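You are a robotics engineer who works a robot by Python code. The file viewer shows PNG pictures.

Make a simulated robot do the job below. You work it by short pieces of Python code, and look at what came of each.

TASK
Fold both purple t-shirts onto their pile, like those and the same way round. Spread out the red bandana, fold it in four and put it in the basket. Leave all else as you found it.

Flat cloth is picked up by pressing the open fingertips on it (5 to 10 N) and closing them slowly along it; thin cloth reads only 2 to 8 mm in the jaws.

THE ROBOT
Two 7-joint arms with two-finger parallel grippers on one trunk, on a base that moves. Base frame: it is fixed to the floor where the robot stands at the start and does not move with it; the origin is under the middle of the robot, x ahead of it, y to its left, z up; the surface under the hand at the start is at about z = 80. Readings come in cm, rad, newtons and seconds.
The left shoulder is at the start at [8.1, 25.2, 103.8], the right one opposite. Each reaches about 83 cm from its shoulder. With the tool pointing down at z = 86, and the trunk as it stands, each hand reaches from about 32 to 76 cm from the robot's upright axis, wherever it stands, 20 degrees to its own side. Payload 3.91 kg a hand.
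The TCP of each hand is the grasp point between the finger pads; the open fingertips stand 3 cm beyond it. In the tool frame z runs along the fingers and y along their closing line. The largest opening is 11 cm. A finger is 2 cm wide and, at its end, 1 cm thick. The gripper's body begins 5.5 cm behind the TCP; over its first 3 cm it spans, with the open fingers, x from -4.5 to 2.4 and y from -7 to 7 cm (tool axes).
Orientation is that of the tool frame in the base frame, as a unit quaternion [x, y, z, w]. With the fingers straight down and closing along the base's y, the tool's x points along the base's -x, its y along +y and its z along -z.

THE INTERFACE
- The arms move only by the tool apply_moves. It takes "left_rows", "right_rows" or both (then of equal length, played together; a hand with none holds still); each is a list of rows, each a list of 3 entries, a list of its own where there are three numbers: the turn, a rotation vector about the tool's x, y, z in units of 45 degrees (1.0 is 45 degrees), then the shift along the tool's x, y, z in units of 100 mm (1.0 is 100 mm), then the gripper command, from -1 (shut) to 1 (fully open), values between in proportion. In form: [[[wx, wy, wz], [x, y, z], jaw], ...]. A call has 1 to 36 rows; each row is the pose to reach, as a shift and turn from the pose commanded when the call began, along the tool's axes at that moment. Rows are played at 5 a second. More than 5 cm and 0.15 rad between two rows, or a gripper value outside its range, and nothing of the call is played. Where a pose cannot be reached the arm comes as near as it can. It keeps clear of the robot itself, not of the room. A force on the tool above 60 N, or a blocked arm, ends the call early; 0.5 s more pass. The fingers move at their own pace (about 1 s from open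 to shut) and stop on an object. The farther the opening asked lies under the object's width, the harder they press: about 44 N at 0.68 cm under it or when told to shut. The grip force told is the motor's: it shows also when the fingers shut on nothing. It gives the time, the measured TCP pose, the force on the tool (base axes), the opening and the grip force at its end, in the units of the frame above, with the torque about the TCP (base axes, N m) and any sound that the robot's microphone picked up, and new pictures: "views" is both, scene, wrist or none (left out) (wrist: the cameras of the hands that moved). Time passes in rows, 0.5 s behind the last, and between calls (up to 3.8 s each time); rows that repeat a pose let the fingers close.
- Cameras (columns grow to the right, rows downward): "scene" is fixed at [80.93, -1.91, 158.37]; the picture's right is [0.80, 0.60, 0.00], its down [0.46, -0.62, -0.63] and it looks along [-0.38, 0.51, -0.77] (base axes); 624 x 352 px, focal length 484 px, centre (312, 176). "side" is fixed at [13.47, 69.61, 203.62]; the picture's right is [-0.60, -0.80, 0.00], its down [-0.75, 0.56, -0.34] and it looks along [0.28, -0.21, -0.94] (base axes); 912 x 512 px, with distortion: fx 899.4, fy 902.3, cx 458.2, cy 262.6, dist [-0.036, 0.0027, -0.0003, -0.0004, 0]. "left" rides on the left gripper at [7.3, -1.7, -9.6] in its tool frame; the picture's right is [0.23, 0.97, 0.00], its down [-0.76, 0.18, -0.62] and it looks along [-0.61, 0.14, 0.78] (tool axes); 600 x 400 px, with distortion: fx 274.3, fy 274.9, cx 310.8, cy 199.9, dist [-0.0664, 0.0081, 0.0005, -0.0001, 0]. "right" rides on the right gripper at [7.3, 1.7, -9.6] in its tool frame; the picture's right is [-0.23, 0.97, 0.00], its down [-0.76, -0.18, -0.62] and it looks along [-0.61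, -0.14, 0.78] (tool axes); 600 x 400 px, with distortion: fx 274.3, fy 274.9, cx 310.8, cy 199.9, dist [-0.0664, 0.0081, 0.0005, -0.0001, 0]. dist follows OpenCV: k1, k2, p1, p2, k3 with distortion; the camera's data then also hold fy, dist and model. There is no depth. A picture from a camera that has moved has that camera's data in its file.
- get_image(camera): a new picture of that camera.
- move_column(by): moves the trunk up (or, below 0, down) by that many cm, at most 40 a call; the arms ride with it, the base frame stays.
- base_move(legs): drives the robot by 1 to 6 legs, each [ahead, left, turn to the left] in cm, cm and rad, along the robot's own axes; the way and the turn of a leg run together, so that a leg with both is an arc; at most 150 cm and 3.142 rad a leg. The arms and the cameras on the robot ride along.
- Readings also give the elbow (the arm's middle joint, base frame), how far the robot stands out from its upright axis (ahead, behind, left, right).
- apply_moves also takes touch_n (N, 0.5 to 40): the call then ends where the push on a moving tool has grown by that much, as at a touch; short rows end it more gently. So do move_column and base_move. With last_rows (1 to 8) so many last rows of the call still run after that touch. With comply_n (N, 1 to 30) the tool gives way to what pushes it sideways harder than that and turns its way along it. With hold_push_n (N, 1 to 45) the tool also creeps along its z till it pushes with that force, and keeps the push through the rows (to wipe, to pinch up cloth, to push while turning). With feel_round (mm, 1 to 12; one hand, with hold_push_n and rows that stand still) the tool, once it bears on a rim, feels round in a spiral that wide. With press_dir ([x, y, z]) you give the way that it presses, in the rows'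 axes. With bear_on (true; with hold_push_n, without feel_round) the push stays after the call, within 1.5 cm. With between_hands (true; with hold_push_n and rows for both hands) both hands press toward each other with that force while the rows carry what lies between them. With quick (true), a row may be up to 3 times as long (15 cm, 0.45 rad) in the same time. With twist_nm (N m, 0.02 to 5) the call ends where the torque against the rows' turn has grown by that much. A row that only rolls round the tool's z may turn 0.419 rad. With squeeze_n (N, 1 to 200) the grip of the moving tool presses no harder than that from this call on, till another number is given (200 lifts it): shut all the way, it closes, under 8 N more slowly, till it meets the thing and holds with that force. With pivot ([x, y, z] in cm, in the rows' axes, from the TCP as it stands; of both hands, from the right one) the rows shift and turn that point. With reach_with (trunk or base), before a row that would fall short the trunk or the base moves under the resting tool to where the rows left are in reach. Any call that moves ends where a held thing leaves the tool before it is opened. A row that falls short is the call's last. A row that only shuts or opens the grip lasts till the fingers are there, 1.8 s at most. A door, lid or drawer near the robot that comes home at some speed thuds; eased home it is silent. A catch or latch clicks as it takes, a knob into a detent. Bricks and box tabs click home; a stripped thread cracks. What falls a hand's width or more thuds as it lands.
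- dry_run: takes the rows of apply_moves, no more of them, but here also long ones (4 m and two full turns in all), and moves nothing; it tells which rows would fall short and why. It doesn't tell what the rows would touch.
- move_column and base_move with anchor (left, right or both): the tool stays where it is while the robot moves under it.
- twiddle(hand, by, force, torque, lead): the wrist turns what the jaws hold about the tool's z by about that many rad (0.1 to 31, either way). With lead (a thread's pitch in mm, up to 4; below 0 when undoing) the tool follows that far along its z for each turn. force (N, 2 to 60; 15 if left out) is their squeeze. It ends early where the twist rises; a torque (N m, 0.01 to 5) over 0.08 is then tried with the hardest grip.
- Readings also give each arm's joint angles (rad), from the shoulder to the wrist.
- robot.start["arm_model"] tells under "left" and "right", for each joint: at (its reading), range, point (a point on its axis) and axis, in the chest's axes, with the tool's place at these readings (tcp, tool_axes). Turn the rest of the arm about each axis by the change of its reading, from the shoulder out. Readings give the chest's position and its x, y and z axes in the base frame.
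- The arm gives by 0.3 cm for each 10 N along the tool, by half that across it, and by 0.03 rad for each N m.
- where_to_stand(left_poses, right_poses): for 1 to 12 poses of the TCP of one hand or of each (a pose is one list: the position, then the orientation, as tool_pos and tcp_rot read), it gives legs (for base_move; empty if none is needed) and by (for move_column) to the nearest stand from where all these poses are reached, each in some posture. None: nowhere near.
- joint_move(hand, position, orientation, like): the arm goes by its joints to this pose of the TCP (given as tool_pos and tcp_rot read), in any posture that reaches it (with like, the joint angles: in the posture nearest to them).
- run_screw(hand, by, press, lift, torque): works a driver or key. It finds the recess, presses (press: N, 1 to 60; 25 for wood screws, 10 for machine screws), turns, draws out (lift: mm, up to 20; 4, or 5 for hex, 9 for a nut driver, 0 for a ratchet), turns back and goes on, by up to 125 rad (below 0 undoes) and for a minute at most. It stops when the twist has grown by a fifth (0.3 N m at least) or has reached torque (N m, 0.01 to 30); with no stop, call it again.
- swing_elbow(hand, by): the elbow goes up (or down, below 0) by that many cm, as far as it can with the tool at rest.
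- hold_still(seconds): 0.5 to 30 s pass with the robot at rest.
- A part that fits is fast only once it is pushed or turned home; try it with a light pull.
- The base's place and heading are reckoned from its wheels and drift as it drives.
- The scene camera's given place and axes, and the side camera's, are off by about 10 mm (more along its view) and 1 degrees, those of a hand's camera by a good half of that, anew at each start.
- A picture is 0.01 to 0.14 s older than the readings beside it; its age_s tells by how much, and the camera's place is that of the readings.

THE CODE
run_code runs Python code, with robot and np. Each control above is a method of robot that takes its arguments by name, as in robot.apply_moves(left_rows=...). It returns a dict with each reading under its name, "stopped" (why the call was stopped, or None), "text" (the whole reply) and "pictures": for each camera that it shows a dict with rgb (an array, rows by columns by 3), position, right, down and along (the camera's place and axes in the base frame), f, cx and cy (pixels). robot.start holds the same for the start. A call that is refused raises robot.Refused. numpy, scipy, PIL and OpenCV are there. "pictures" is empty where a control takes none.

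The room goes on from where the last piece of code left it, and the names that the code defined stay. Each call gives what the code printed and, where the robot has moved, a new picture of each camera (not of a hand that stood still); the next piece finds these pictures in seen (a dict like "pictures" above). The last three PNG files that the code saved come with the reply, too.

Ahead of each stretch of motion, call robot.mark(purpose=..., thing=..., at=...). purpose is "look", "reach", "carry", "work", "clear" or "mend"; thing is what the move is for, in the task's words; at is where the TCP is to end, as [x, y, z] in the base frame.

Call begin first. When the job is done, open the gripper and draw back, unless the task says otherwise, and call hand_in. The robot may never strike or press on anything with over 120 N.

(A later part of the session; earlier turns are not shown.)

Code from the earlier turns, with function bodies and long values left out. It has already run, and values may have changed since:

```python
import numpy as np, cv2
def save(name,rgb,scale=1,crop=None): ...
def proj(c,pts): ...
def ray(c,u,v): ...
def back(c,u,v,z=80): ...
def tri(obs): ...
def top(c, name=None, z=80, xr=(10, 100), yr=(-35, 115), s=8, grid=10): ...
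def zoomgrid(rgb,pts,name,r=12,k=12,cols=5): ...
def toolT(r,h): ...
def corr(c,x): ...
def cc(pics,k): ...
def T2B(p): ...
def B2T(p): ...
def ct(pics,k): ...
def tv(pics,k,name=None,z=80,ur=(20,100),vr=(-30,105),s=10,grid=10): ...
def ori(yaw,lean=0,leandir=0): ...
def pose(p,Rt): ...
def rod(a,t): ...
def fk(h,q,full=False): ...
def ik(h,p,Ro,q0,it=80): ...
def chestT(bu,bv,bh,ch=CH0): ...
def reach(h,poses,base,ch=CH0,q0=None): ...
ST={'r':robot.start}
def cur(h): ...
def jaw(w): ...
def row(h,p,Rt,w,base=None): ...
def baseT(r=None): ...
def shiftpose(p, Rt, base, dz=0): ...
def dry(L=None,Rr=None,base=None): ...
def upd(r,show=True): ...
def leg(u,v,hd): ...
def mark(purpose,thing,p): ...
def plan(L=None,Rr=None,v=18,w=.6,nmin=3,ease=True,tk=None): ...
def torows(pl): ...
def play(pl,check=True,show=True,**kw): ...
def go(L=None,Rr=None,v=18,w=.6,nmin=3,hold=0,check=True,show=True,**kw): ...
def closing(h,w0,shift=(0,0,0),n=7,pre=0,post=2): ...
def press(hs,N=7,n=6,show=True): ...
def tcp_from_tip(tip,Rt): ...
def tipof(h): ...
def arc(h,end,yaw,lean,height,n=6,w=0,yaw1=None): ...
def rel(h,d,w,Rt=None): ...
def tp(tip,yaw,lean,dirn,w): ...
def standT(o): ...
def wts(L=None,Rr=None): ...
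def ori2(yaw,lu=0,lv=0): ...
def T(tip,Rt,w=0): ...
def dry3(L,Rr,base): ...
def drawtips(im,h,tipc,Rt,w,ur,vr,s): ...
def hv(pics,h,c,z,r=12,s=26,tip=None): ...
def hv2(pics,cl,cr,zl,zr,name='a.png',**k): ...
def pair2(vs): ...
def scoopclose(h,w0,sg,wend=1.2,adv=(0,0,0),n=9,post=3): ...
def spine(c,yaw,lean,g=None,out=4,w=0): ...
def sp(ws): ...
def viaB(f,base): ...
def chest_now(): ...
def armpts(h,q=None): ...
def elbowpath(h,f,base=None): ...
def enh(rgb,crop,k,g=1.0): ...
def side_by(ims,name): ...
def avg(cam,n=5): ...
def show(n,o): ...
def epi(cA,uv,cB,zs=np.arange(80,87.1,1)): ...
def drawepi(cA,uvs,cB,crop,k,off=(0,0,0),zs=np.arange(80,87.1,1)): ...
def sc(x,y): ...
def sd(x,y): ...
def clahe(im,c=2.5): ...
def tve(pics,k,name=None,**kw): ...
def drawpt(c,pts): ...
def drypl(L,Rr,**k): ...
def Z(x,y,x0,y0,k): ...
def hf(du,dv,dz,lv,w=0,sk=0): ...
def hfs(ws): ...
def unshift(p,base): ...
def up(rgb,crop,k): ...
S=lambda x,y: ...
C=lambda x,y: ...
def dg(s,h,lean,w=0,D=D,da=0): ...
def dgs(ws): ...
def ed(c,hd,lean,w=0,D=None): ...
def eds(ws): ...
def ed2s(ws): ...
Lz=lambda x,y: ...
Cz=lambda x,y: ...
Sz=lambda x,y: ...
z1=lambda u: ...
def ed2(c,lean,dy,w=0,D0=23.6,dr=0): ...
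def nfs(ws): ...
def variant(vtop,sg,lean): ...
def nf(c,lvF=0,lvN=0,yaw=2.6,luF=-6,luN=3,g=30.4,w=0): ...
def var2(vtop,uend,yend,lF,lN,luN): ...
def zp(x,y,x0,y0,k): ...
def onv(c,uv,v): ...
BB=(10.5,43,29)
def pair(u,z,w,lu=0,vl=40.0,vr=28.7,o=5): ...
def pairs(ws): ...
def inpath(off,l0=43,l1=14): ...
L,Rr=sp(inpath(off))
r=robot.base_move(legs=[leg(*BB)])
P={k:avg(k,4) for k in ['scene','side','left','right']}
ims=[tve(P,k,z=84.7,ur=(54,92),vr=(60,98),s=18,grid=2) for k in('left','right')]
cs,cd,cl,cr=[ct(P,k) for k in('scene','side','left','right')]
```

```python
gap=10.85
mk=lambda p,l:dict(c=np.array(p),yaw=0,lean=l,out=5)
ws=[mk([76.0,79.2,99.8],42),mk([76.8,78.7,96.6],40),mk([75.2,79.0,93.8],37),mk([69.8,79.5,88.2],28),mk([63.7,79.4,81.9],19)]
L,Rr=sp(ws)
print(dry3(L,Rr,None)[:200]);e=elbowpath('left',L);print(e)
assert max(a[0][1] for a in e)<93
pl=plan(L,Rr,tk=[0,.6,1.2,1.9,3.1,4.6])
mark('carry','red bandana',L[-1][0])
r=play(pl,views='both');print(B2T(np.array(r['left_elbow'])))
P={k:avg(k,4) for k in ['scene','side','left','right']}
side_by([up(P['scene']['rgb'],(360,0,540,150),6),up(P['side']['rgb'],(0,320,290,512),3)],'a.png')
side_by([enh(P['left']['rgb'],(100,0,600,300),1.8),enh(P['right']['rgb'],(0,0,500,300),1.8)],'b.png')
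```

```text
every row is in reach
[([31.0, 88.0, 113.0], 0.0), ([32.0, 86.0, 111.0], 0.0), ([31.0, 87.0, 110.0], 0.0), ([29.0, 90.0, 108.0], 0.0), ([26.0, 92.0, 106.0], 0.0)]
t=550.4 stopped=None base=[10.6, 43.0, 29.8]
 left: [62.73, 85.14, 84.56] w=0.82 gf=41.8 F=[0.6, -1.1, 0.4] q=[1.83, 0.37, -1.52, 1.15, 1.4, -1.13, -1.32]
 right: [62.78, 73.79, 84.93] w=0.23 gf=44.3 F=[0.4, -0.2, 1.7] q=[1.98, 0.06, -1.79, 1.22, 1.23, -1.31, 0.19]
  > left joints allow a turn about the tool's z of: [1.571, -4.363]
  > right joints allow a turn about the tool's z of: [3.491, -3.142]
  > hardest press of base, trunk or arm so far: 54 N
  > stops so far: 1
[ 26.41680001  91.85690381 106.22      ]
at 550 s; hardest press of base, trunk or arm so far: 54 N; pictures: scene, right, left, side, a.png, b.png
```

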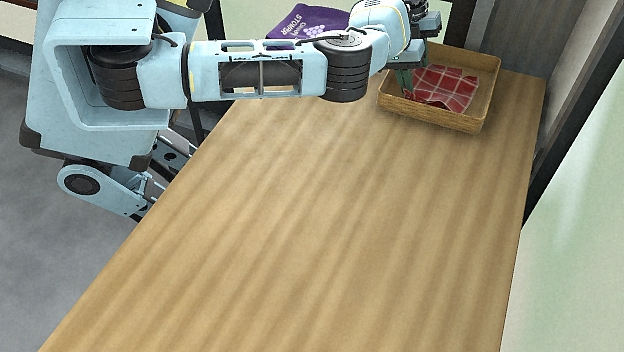

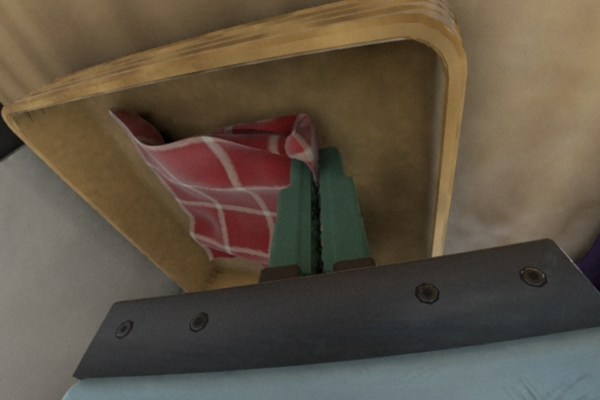

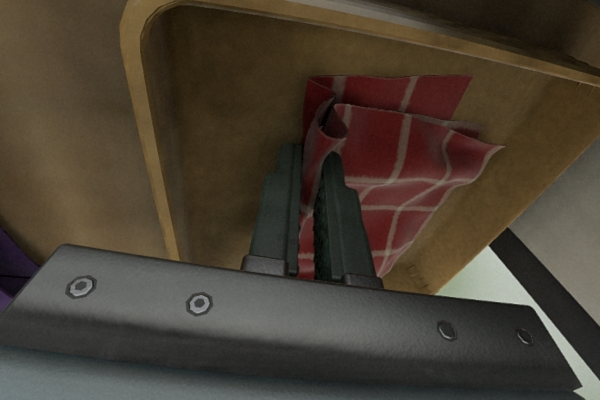

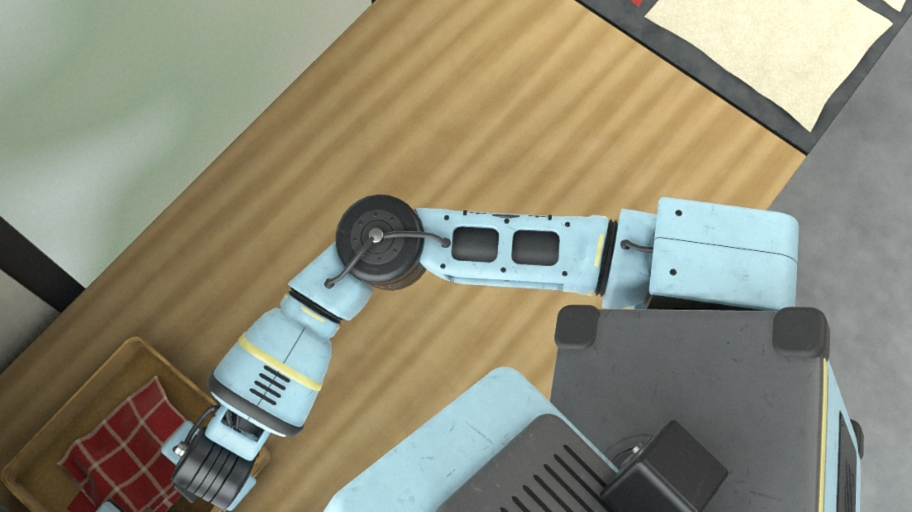

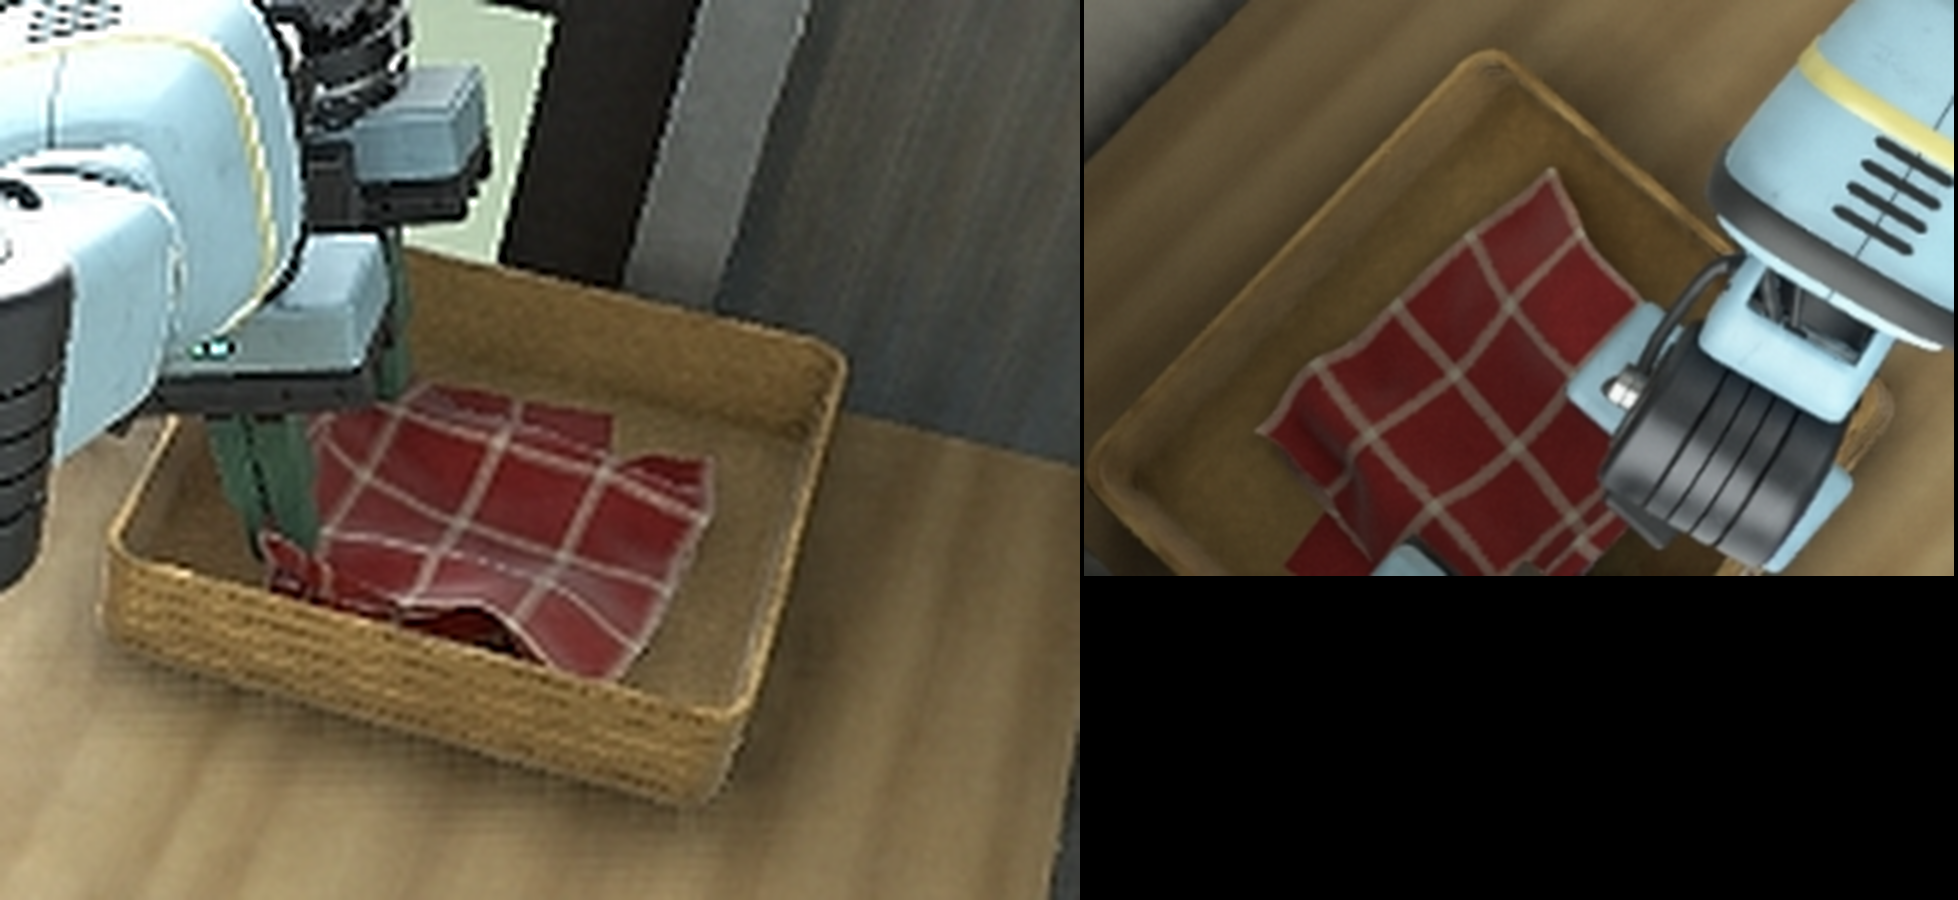

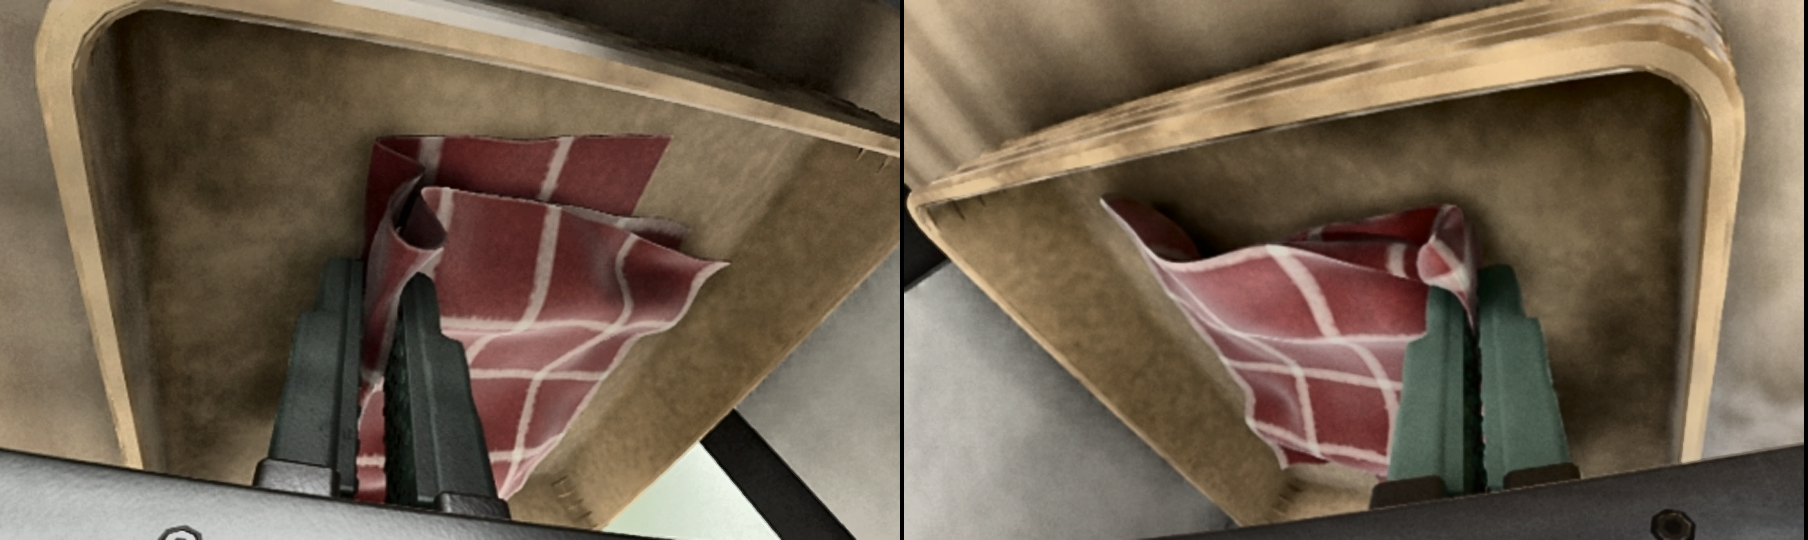

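```python
ims=[tve(P,k,z=80.8,ur=(56,86),vr=(64,96),s=26,grid=2) for k in('left','right')]
side_by(ims,'a.png')
ims=[tve(P,k,z=80.8,ur=(56,86),vr=(62,94),s=26,grid=2) for k in('side','scene')]
side_by(ims,'b.png')
side_by([enh(P['right']['rgb'],(90,80,350,280),6)],'c.png')
```

```text
at 550 s; hardest press of base, trunk or arm so far: 54 N; pictures: a.png, b.png, c.png
```

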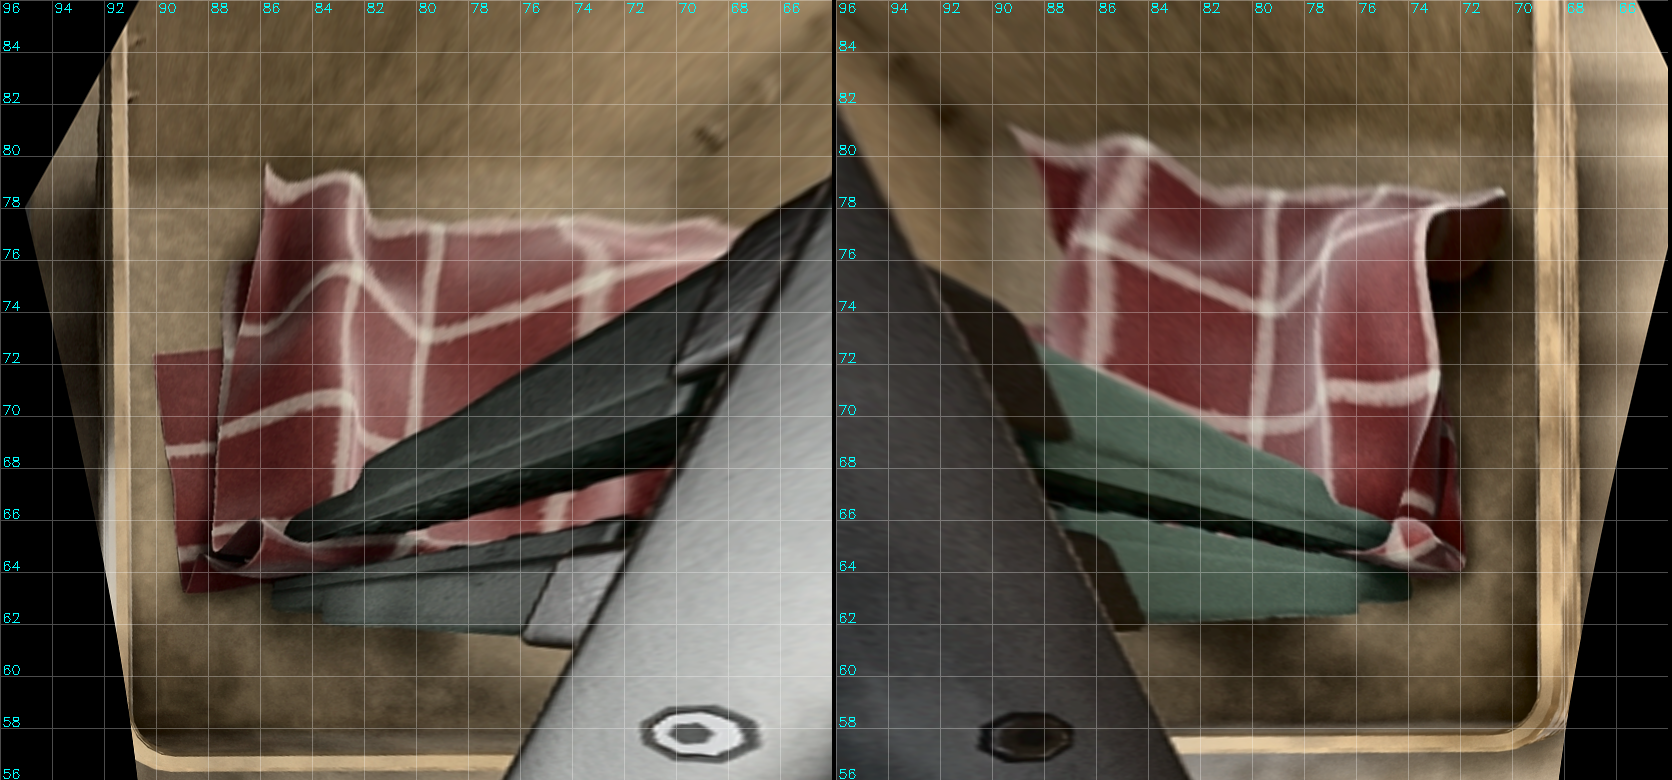

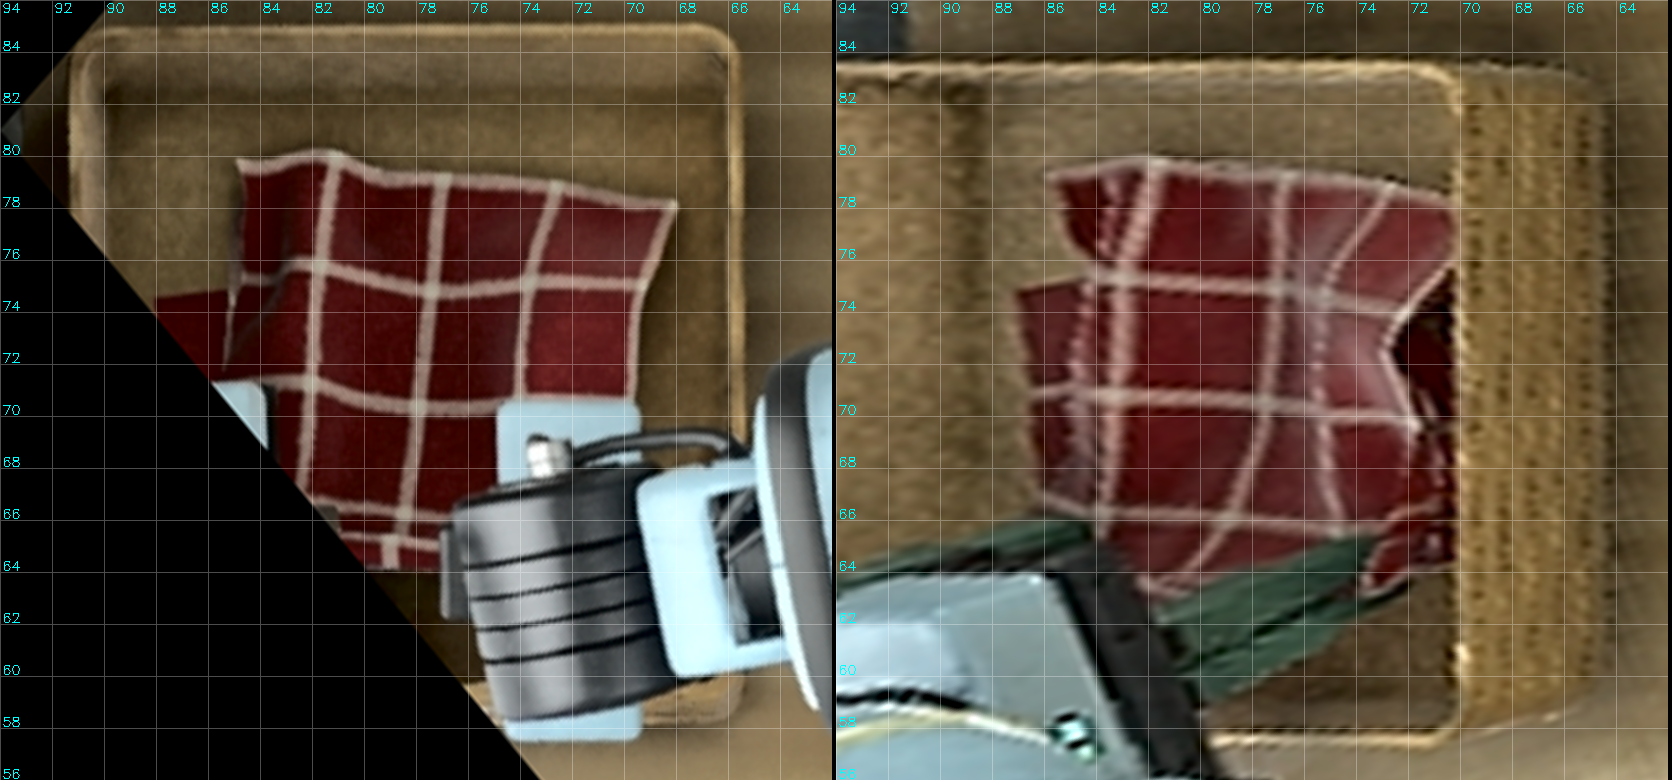

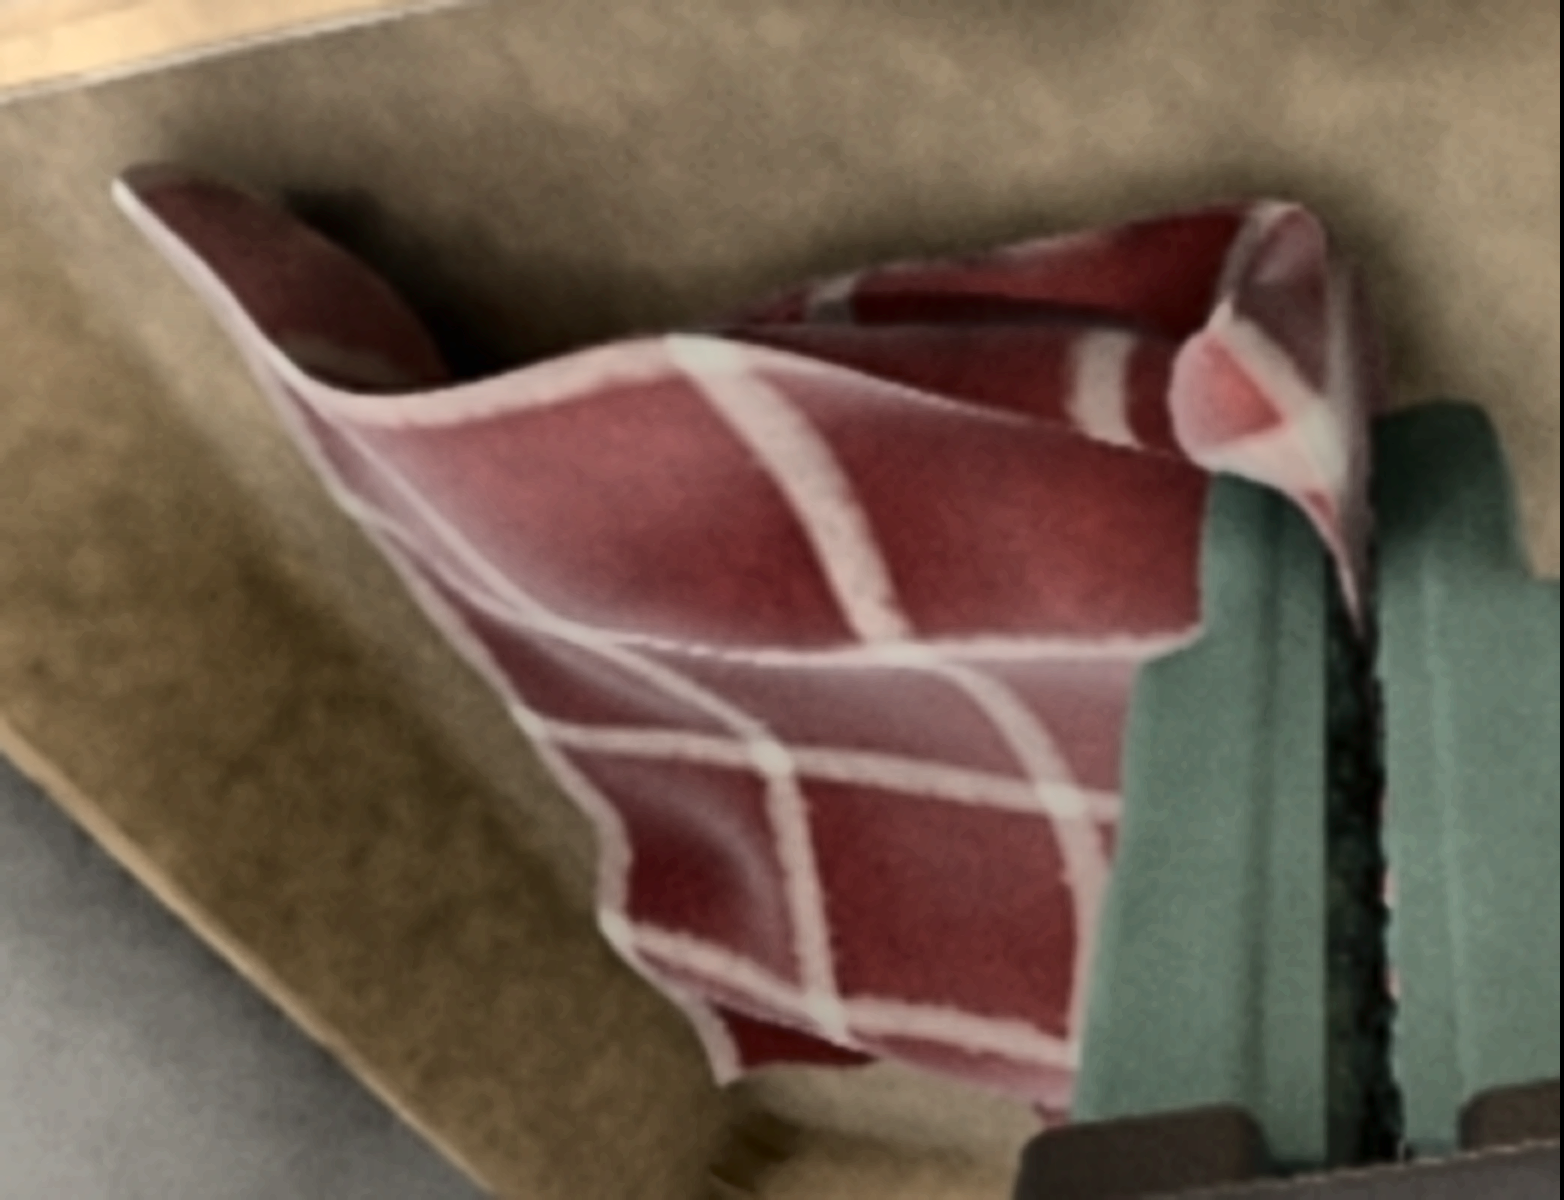

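```python
def rim(u0,l0):
    return [mk([68,79.4,89],26),mk([73,79.4,97],36),mk([78,79.4,102.5],l0-8),mk([u0,79.4,102.5],l0),mk([u0,79.4,97],l0),mk([79,79.4,95.5],l0-6),mk([73.5,79.4,91.5],38),mk([68,79.4,87],27),mk([63.3,79.4,82.2],20)]
for u0,l0 in [(84,50),(84,55),(84,60),(85,62),(83,52)]:
    L,Rr=sp(rim(u0,l0));print(u0,l0,dry3(L,Rr,None)[:200]);print([a[0][1] for a in elbowpath('left',L)])
```

```text
84 50 left hand would fall short: row 4, 5 (row 4: the arm is stretched; short by 3.0 cm and 0.07 rad; another posture of the arm reaches the last pose; with reach_with the robot looks for a place from whic
[91.0, 89.0, 85.0, 75.0, 75.0, 76.0, 77.0, 77.0, 78.0]
84 55 left hand would fall short: row 4, 5 (row 4: the arm is stretched; short by 1.0 cm and 0.017 rad; another posture of the arm reaches the last pose; with reach_with the robot looks for a place from whi
[91.0, 89.0, 87.0, 78.0, 78.0, 77.0, 77.0, 77.0, 78.0]
84 60 every row is in reach
[91.0, 89.0, 89.0, 80.0, 79.0, 88.0, 89.0, 91.0, 92.0]
85 62 left hand would fall short: row 4, 5 (row 4: the arm is stretched; short by 0.4 cm and 0.017 rad; another posture of the arm reaches the last pose; with reach_with the robot looks for a place from whi
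[91.0, 89.0, 89.0, 78.0, 78.0, 77.0, 77.0, 77.0, 78.0]
83 52 left hand would fall short: row 4, 5 (row 4: the arm is stretched; short by 0.8 cm and 0.017 rad; another posture of the arm reaches the last pose; with reach_with the robot looks for a place from whi
[91.0, 89.0, 86.0, 78.0, 78.0, 77.0, 77.0, 77.0, 78.0]
at 550 s; hardest press of base, trunk or arm so far: 54 N; pictures: scene, side
```

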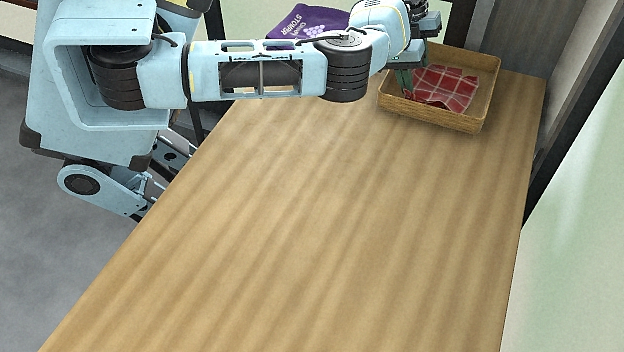

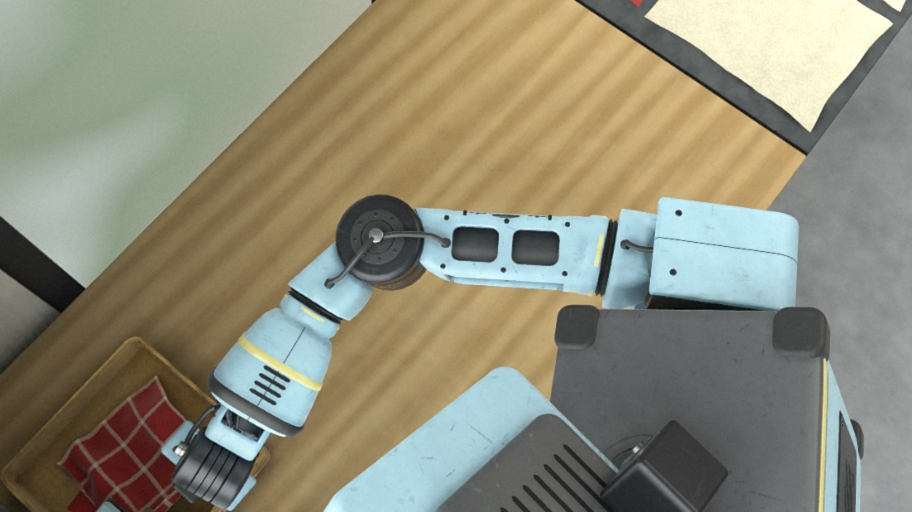

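```python
ws=[mk([66.5,79.4,89],24),mk([71.5,79.4,97],35),mk([77.5,79.4,102.3],50),mk([83.6,79.4,102.5],63)]
L,Rr=sp(ws);print([a[0][1] for a in elbowpath('left',L)])
mark('mend','red bandana',L[-1][0])
r=go(L=L,Rr=Rr,v=12,w=.4,hold=3,views='both');print(B2T(np.array(r['left_elbow'])))
P={k:avg(k,4) for k in ['scene','side','left','right']}
side_by([up(P['scene']['rgb'],(380,0,560,150),6),up(P['side']['rgb'],(0,280,250,512),3.5)],'a.png')
side_by([enh(P['left']['rgb'],(0,0,400,300),2.2),enh(P['right']['rgb'],(220,0,600,300),2.2)],'b.png')
```

```text
[92.0, 91.0, 89.0, 83.0]
t=554.1 stopped=None base=[10.6, 43.0, 29.8]
 left: [80.88, 85.09, 103.89] w=0.3 gf=19.7 F=[0.7, -0.7, 0.0] q=[1.95, 0.03, -1.21, 0.57, 1.42, -0.58, -1.75]
 right: [80.88, 73.66, 103.86] w=0.23 gf=43.5 F=[0.3, -0.7, -1.0] q=[2.25, 0.03, -1.97, 1.0, 0.82, -1.25, 0.13]
  > left joints allow a turn about the tool's z of: [1.222, -4.712]
  > right joints allow a turn about the tool's z of: [3.665, -3.316]
  > hardest press of base, trunk or arm so far: 54 N
  > stops so far: 1
[ 33.42698432  83.45765884 110.29      ]
at 555 s; hardest press of base, trunk or arm so far: 54 N; pictures: scene, right, left, side, a.png, b.png
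```

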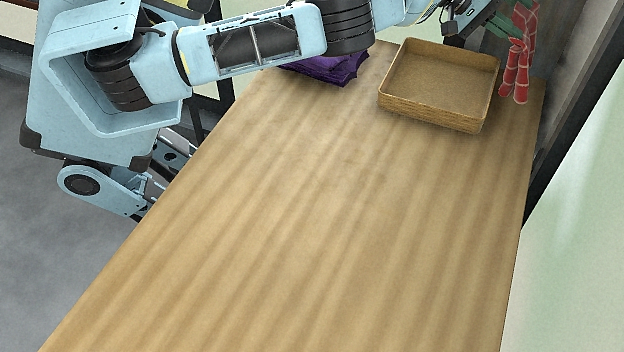

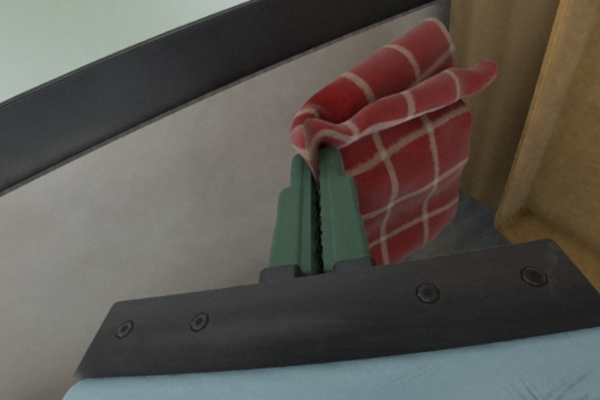

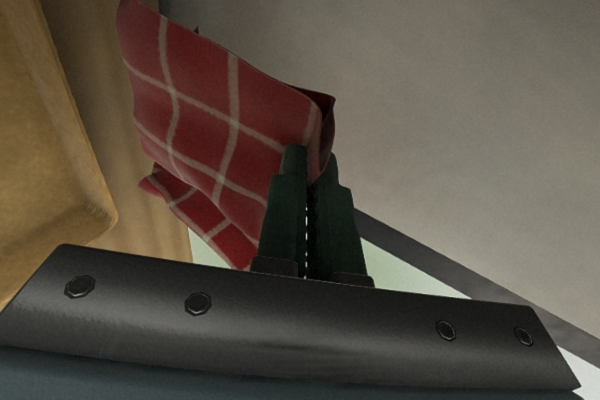

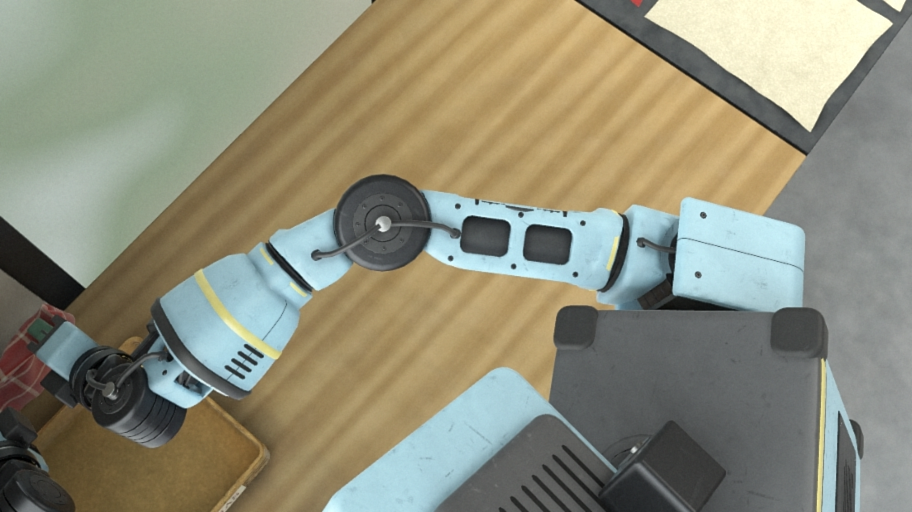

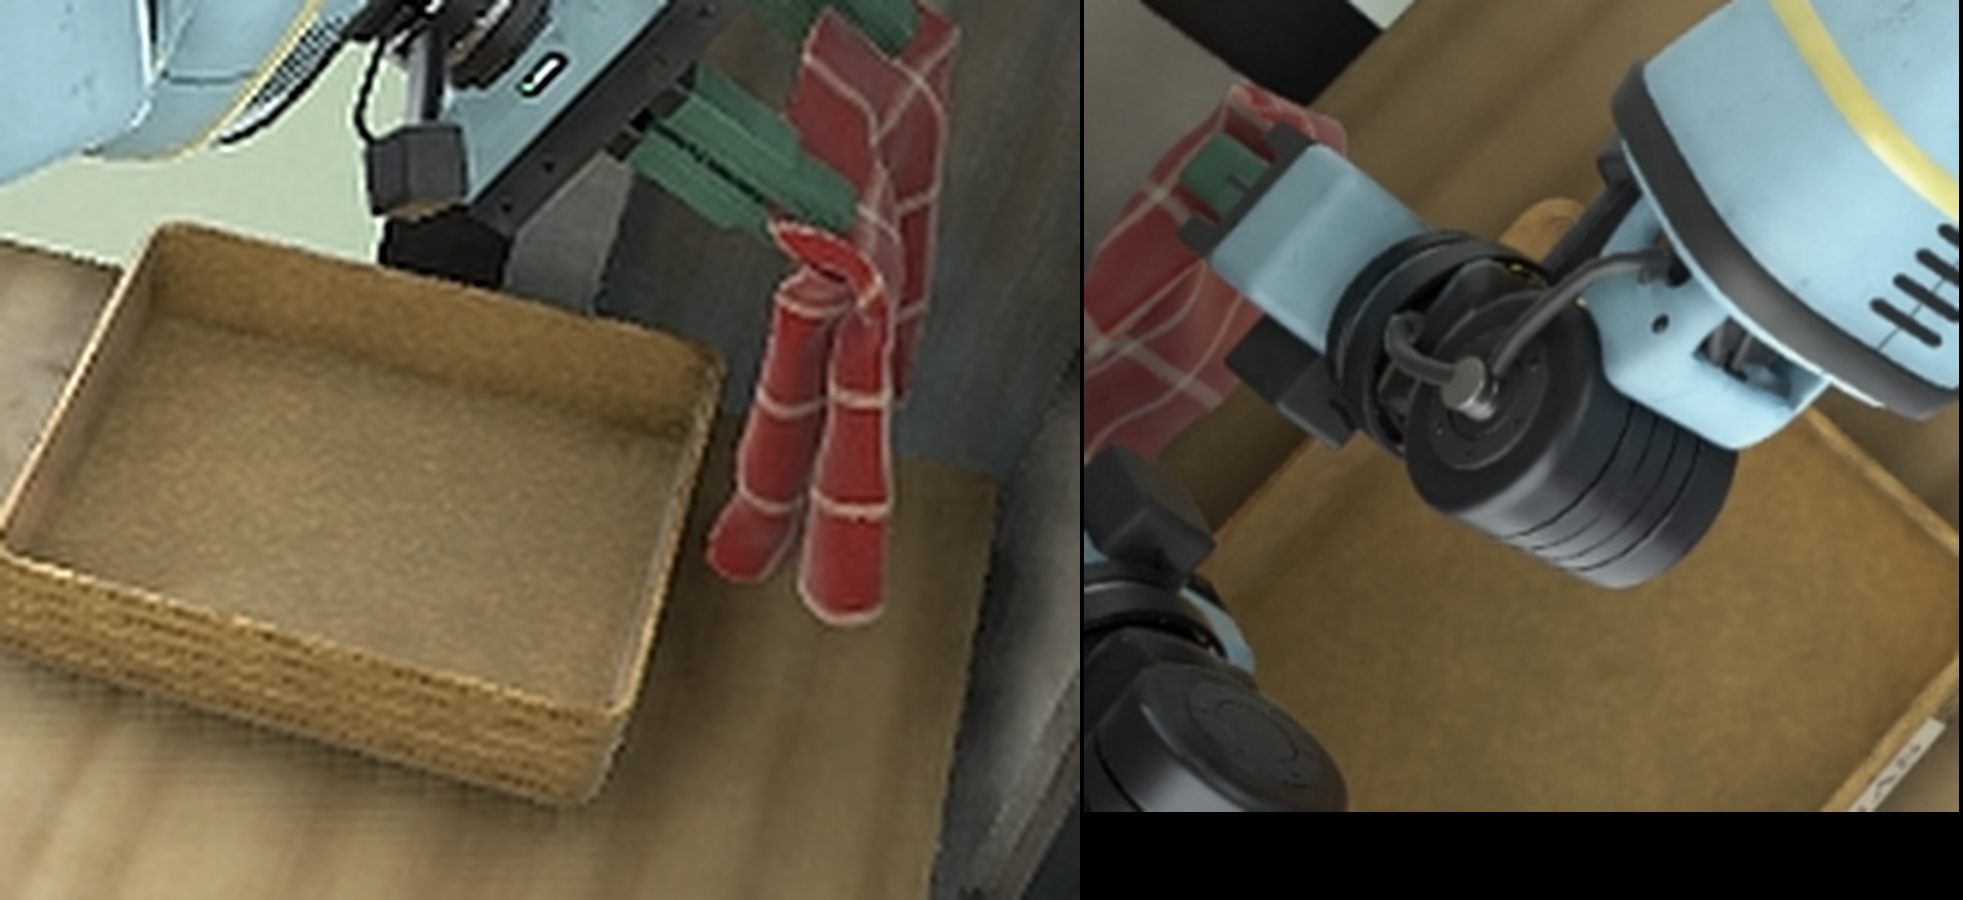

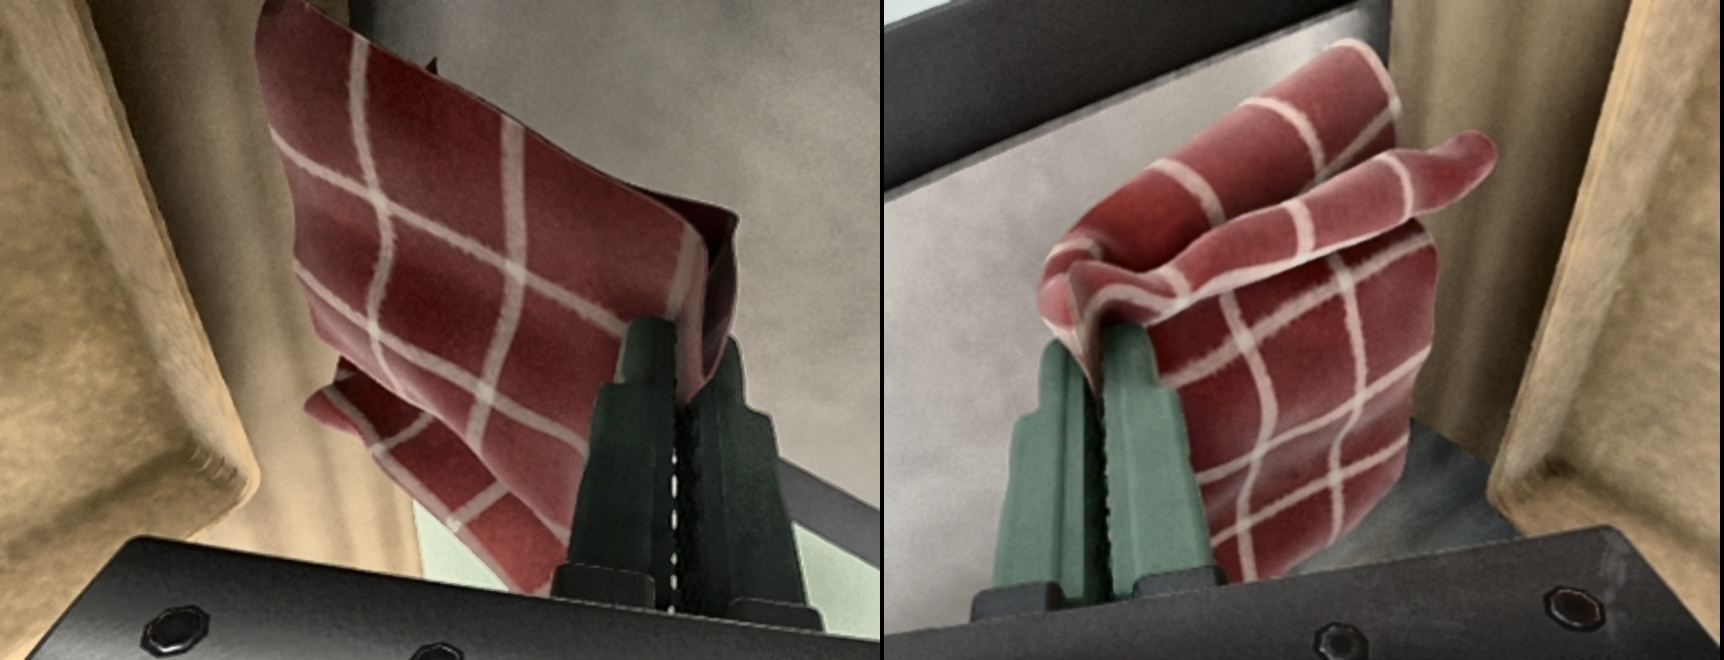

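```python
cs,cd,cl,cr=[ct(P,k) for k in('scene','side','left','right')]
zl=lambda x,y:Z(x,y,0,0,2.2);zr=lambda x,y:Z(x-884,y,220,0,2.2)
print(tipof('left'),tipof('right'))
for nm,a,b in [('near-right bottom',(305,408),(1492,145)),('s1 fold stripe',(378,450),(1408,215)),('s1 x1',(388,385),(1338,258)),('s1 x2',(375,330),(1358,400)),('s1 x3',(385,210),(1338,470)),('bottom x1',(340,358),(1428,240)),('bottom x2',(297,268),(1428,355)),('bottom x3',(272,130),(1408,440)),('bottom left',(275,0),(1400,485)),('s2 x2',(485,392),(1268,450)),('s2 x3',(518,272),(1245,527))]:
    p,e=tri([(cl,*zl(*a)),(cr,*zr(*b))]);print(nm,p.round(1),np.round(e[0],2))
side_by([up(P['scene']['rgb'],(480,0,560,115),10),enh(P['left']['rgb'],(150,0,360,220),5)],'a.png')
```

```text
[ 83.54925647  84.81363808 102.5401557 ] [ 83.53495347  73.92591662 102.49478676]
near-right bottom [83.8 74.  87.7] 0.38
s1 fold stripe [83.5 74.6 91.9] 0.18
s1 x1 [85.3 76.7 91.8] 0.83
s1 x2 [83.4 80.9 93.2] 0.34
s1 x3 [83.9 84.8 93.5] 0.25
bottom x1 [84.7 76.9 89.2] 0.24
bottom x2 [83.7 81.2 89.3] 0.3
bottom x3 [83.8 85.7 89.5] 0.32
bottom left [84.1 88.8 89.5] 0.0
s2 x2 [83.6 80.7 97.2] 0.22
s2 x3 [84.1 84.8 97.9] 0.3
at 555 s; hardest press of base, trunk or arm so far: 54 N; pictures: a.png
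```

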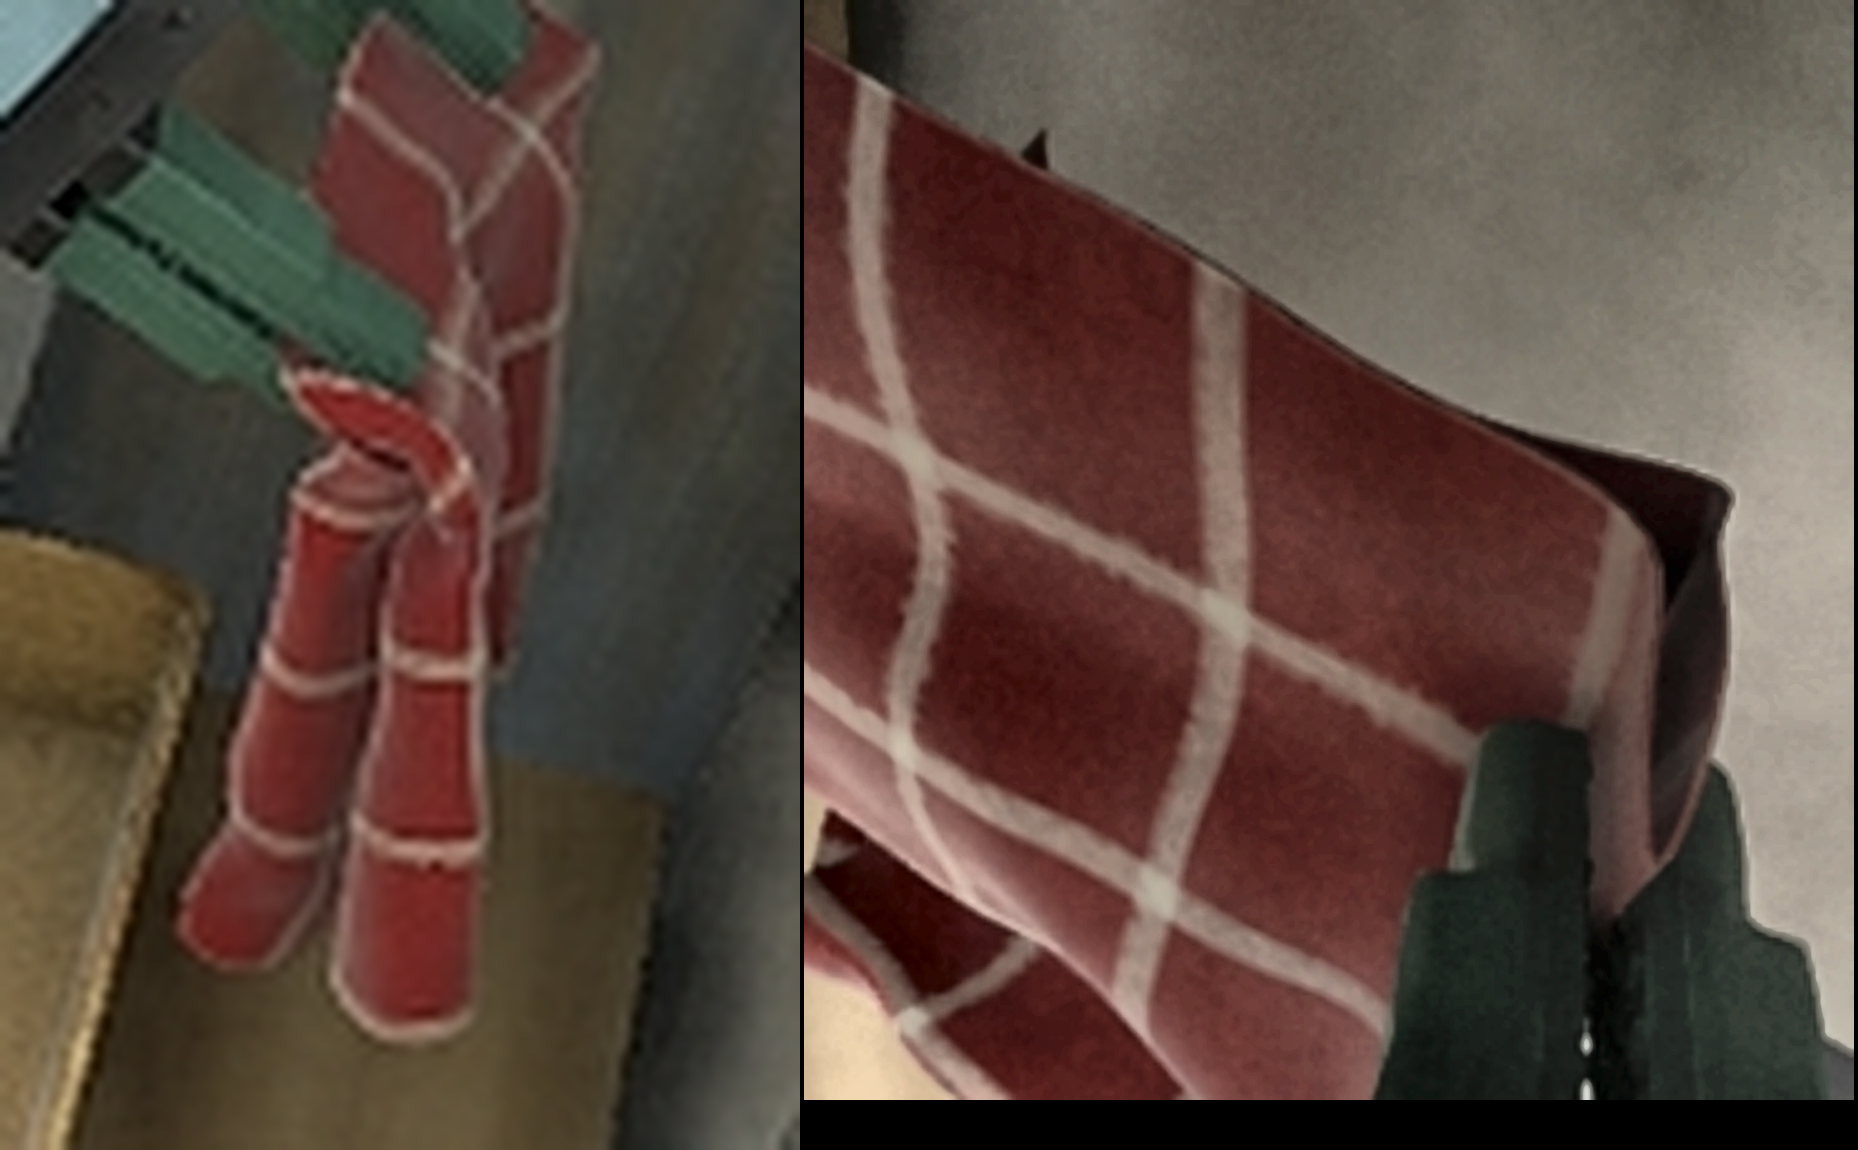

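```python
vc=79.2
ws=[mk([83.4,vc,98.5],62),mk([82.0,vc,95.8],59),mk([77.6,vc,94.0],50),mk([73.6,vc,91.2],41),mk([70.3,vc,87.8],33),mk([67.2,vc,84.6],27),mk([64.7,vc,82.4],23)]
L,Rr=sp(ws)
print(dry3(L,Rr,None)[:200]);e=elbowpath('left',L);print(e)
assert max(a[0][1] for a in e)<93.5
pl=plan(L,Rr,tk=[0,.7,1.3,2.1,3.0,3.9,4.8,5.6])
mark('carry','red bandana',L[-1][0])
r=play(pl,views='both');print(B2T(np.array(r['left_elbow'])))
P={k:avg(k,4) for k in ['scene','side','left','right']}
side_by([tve(P,k,z=80.8,ur=(56,86),vr=(64,96),s=26,grid=2) for k in('left','right')],'a.png')
side_by([tve(P,k,z=80.8,ur=(56,86),vr=(62,94),s=26,grid=2) for k in('side','scene')],'b.png')
side_by([enh(P['left']['rgb'],(220,30,540,280),2.8),enh(P['right']['rgb'],(70,40,390,290),2.8)],'c.png')
```

```text
every row is in reach
[([33.0, 83.0, 108.0], 0.0), ([32.0, 85.0, 107.0], 0.0), ([30.0, 88.0, 108.0], 0.0), ([29.0, 90.0, 108.0], 0.0), ([28.0, 91.0, 107.0], 0.0), ([27.0, 92.0, 106.0], 0.0), ([26.0, 92.0, 105.0], 0.0)]
t=560.8 stopped=None base=[10.6, 43.0, 29.8]
 left: [63.58, 84.9, 85.07] w=0.3 gf=19.5 F=[1.0, -0.5, 0.0] q=[1.83, 0.38, -1.5, 1.18, 1.35, -1.07, -1.29]
 right: [63.66, 73.58, 85.19] w=0.23 gf=44.3 F=[0.6, -0.7, -0.2] q=[1.98, 0.06, -1.8, 1.24, 1.15, -1.32, 0.23]
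  > left joints allow a turn about the tool's z of: [1.745, -4.363]
  > right joints allow a turn about the tool's z of: [3.491, -3.316]
  > hardest press of base, trunk or arm so far: 54 N
  > stops so far: 1
[ 26.07554799  92.14594889 105.89      ]
at 561 s; hardest press of base, trunk or arm so far: 54 N; pictures: scene, right, left, side, a.png, b.png, c.png
```

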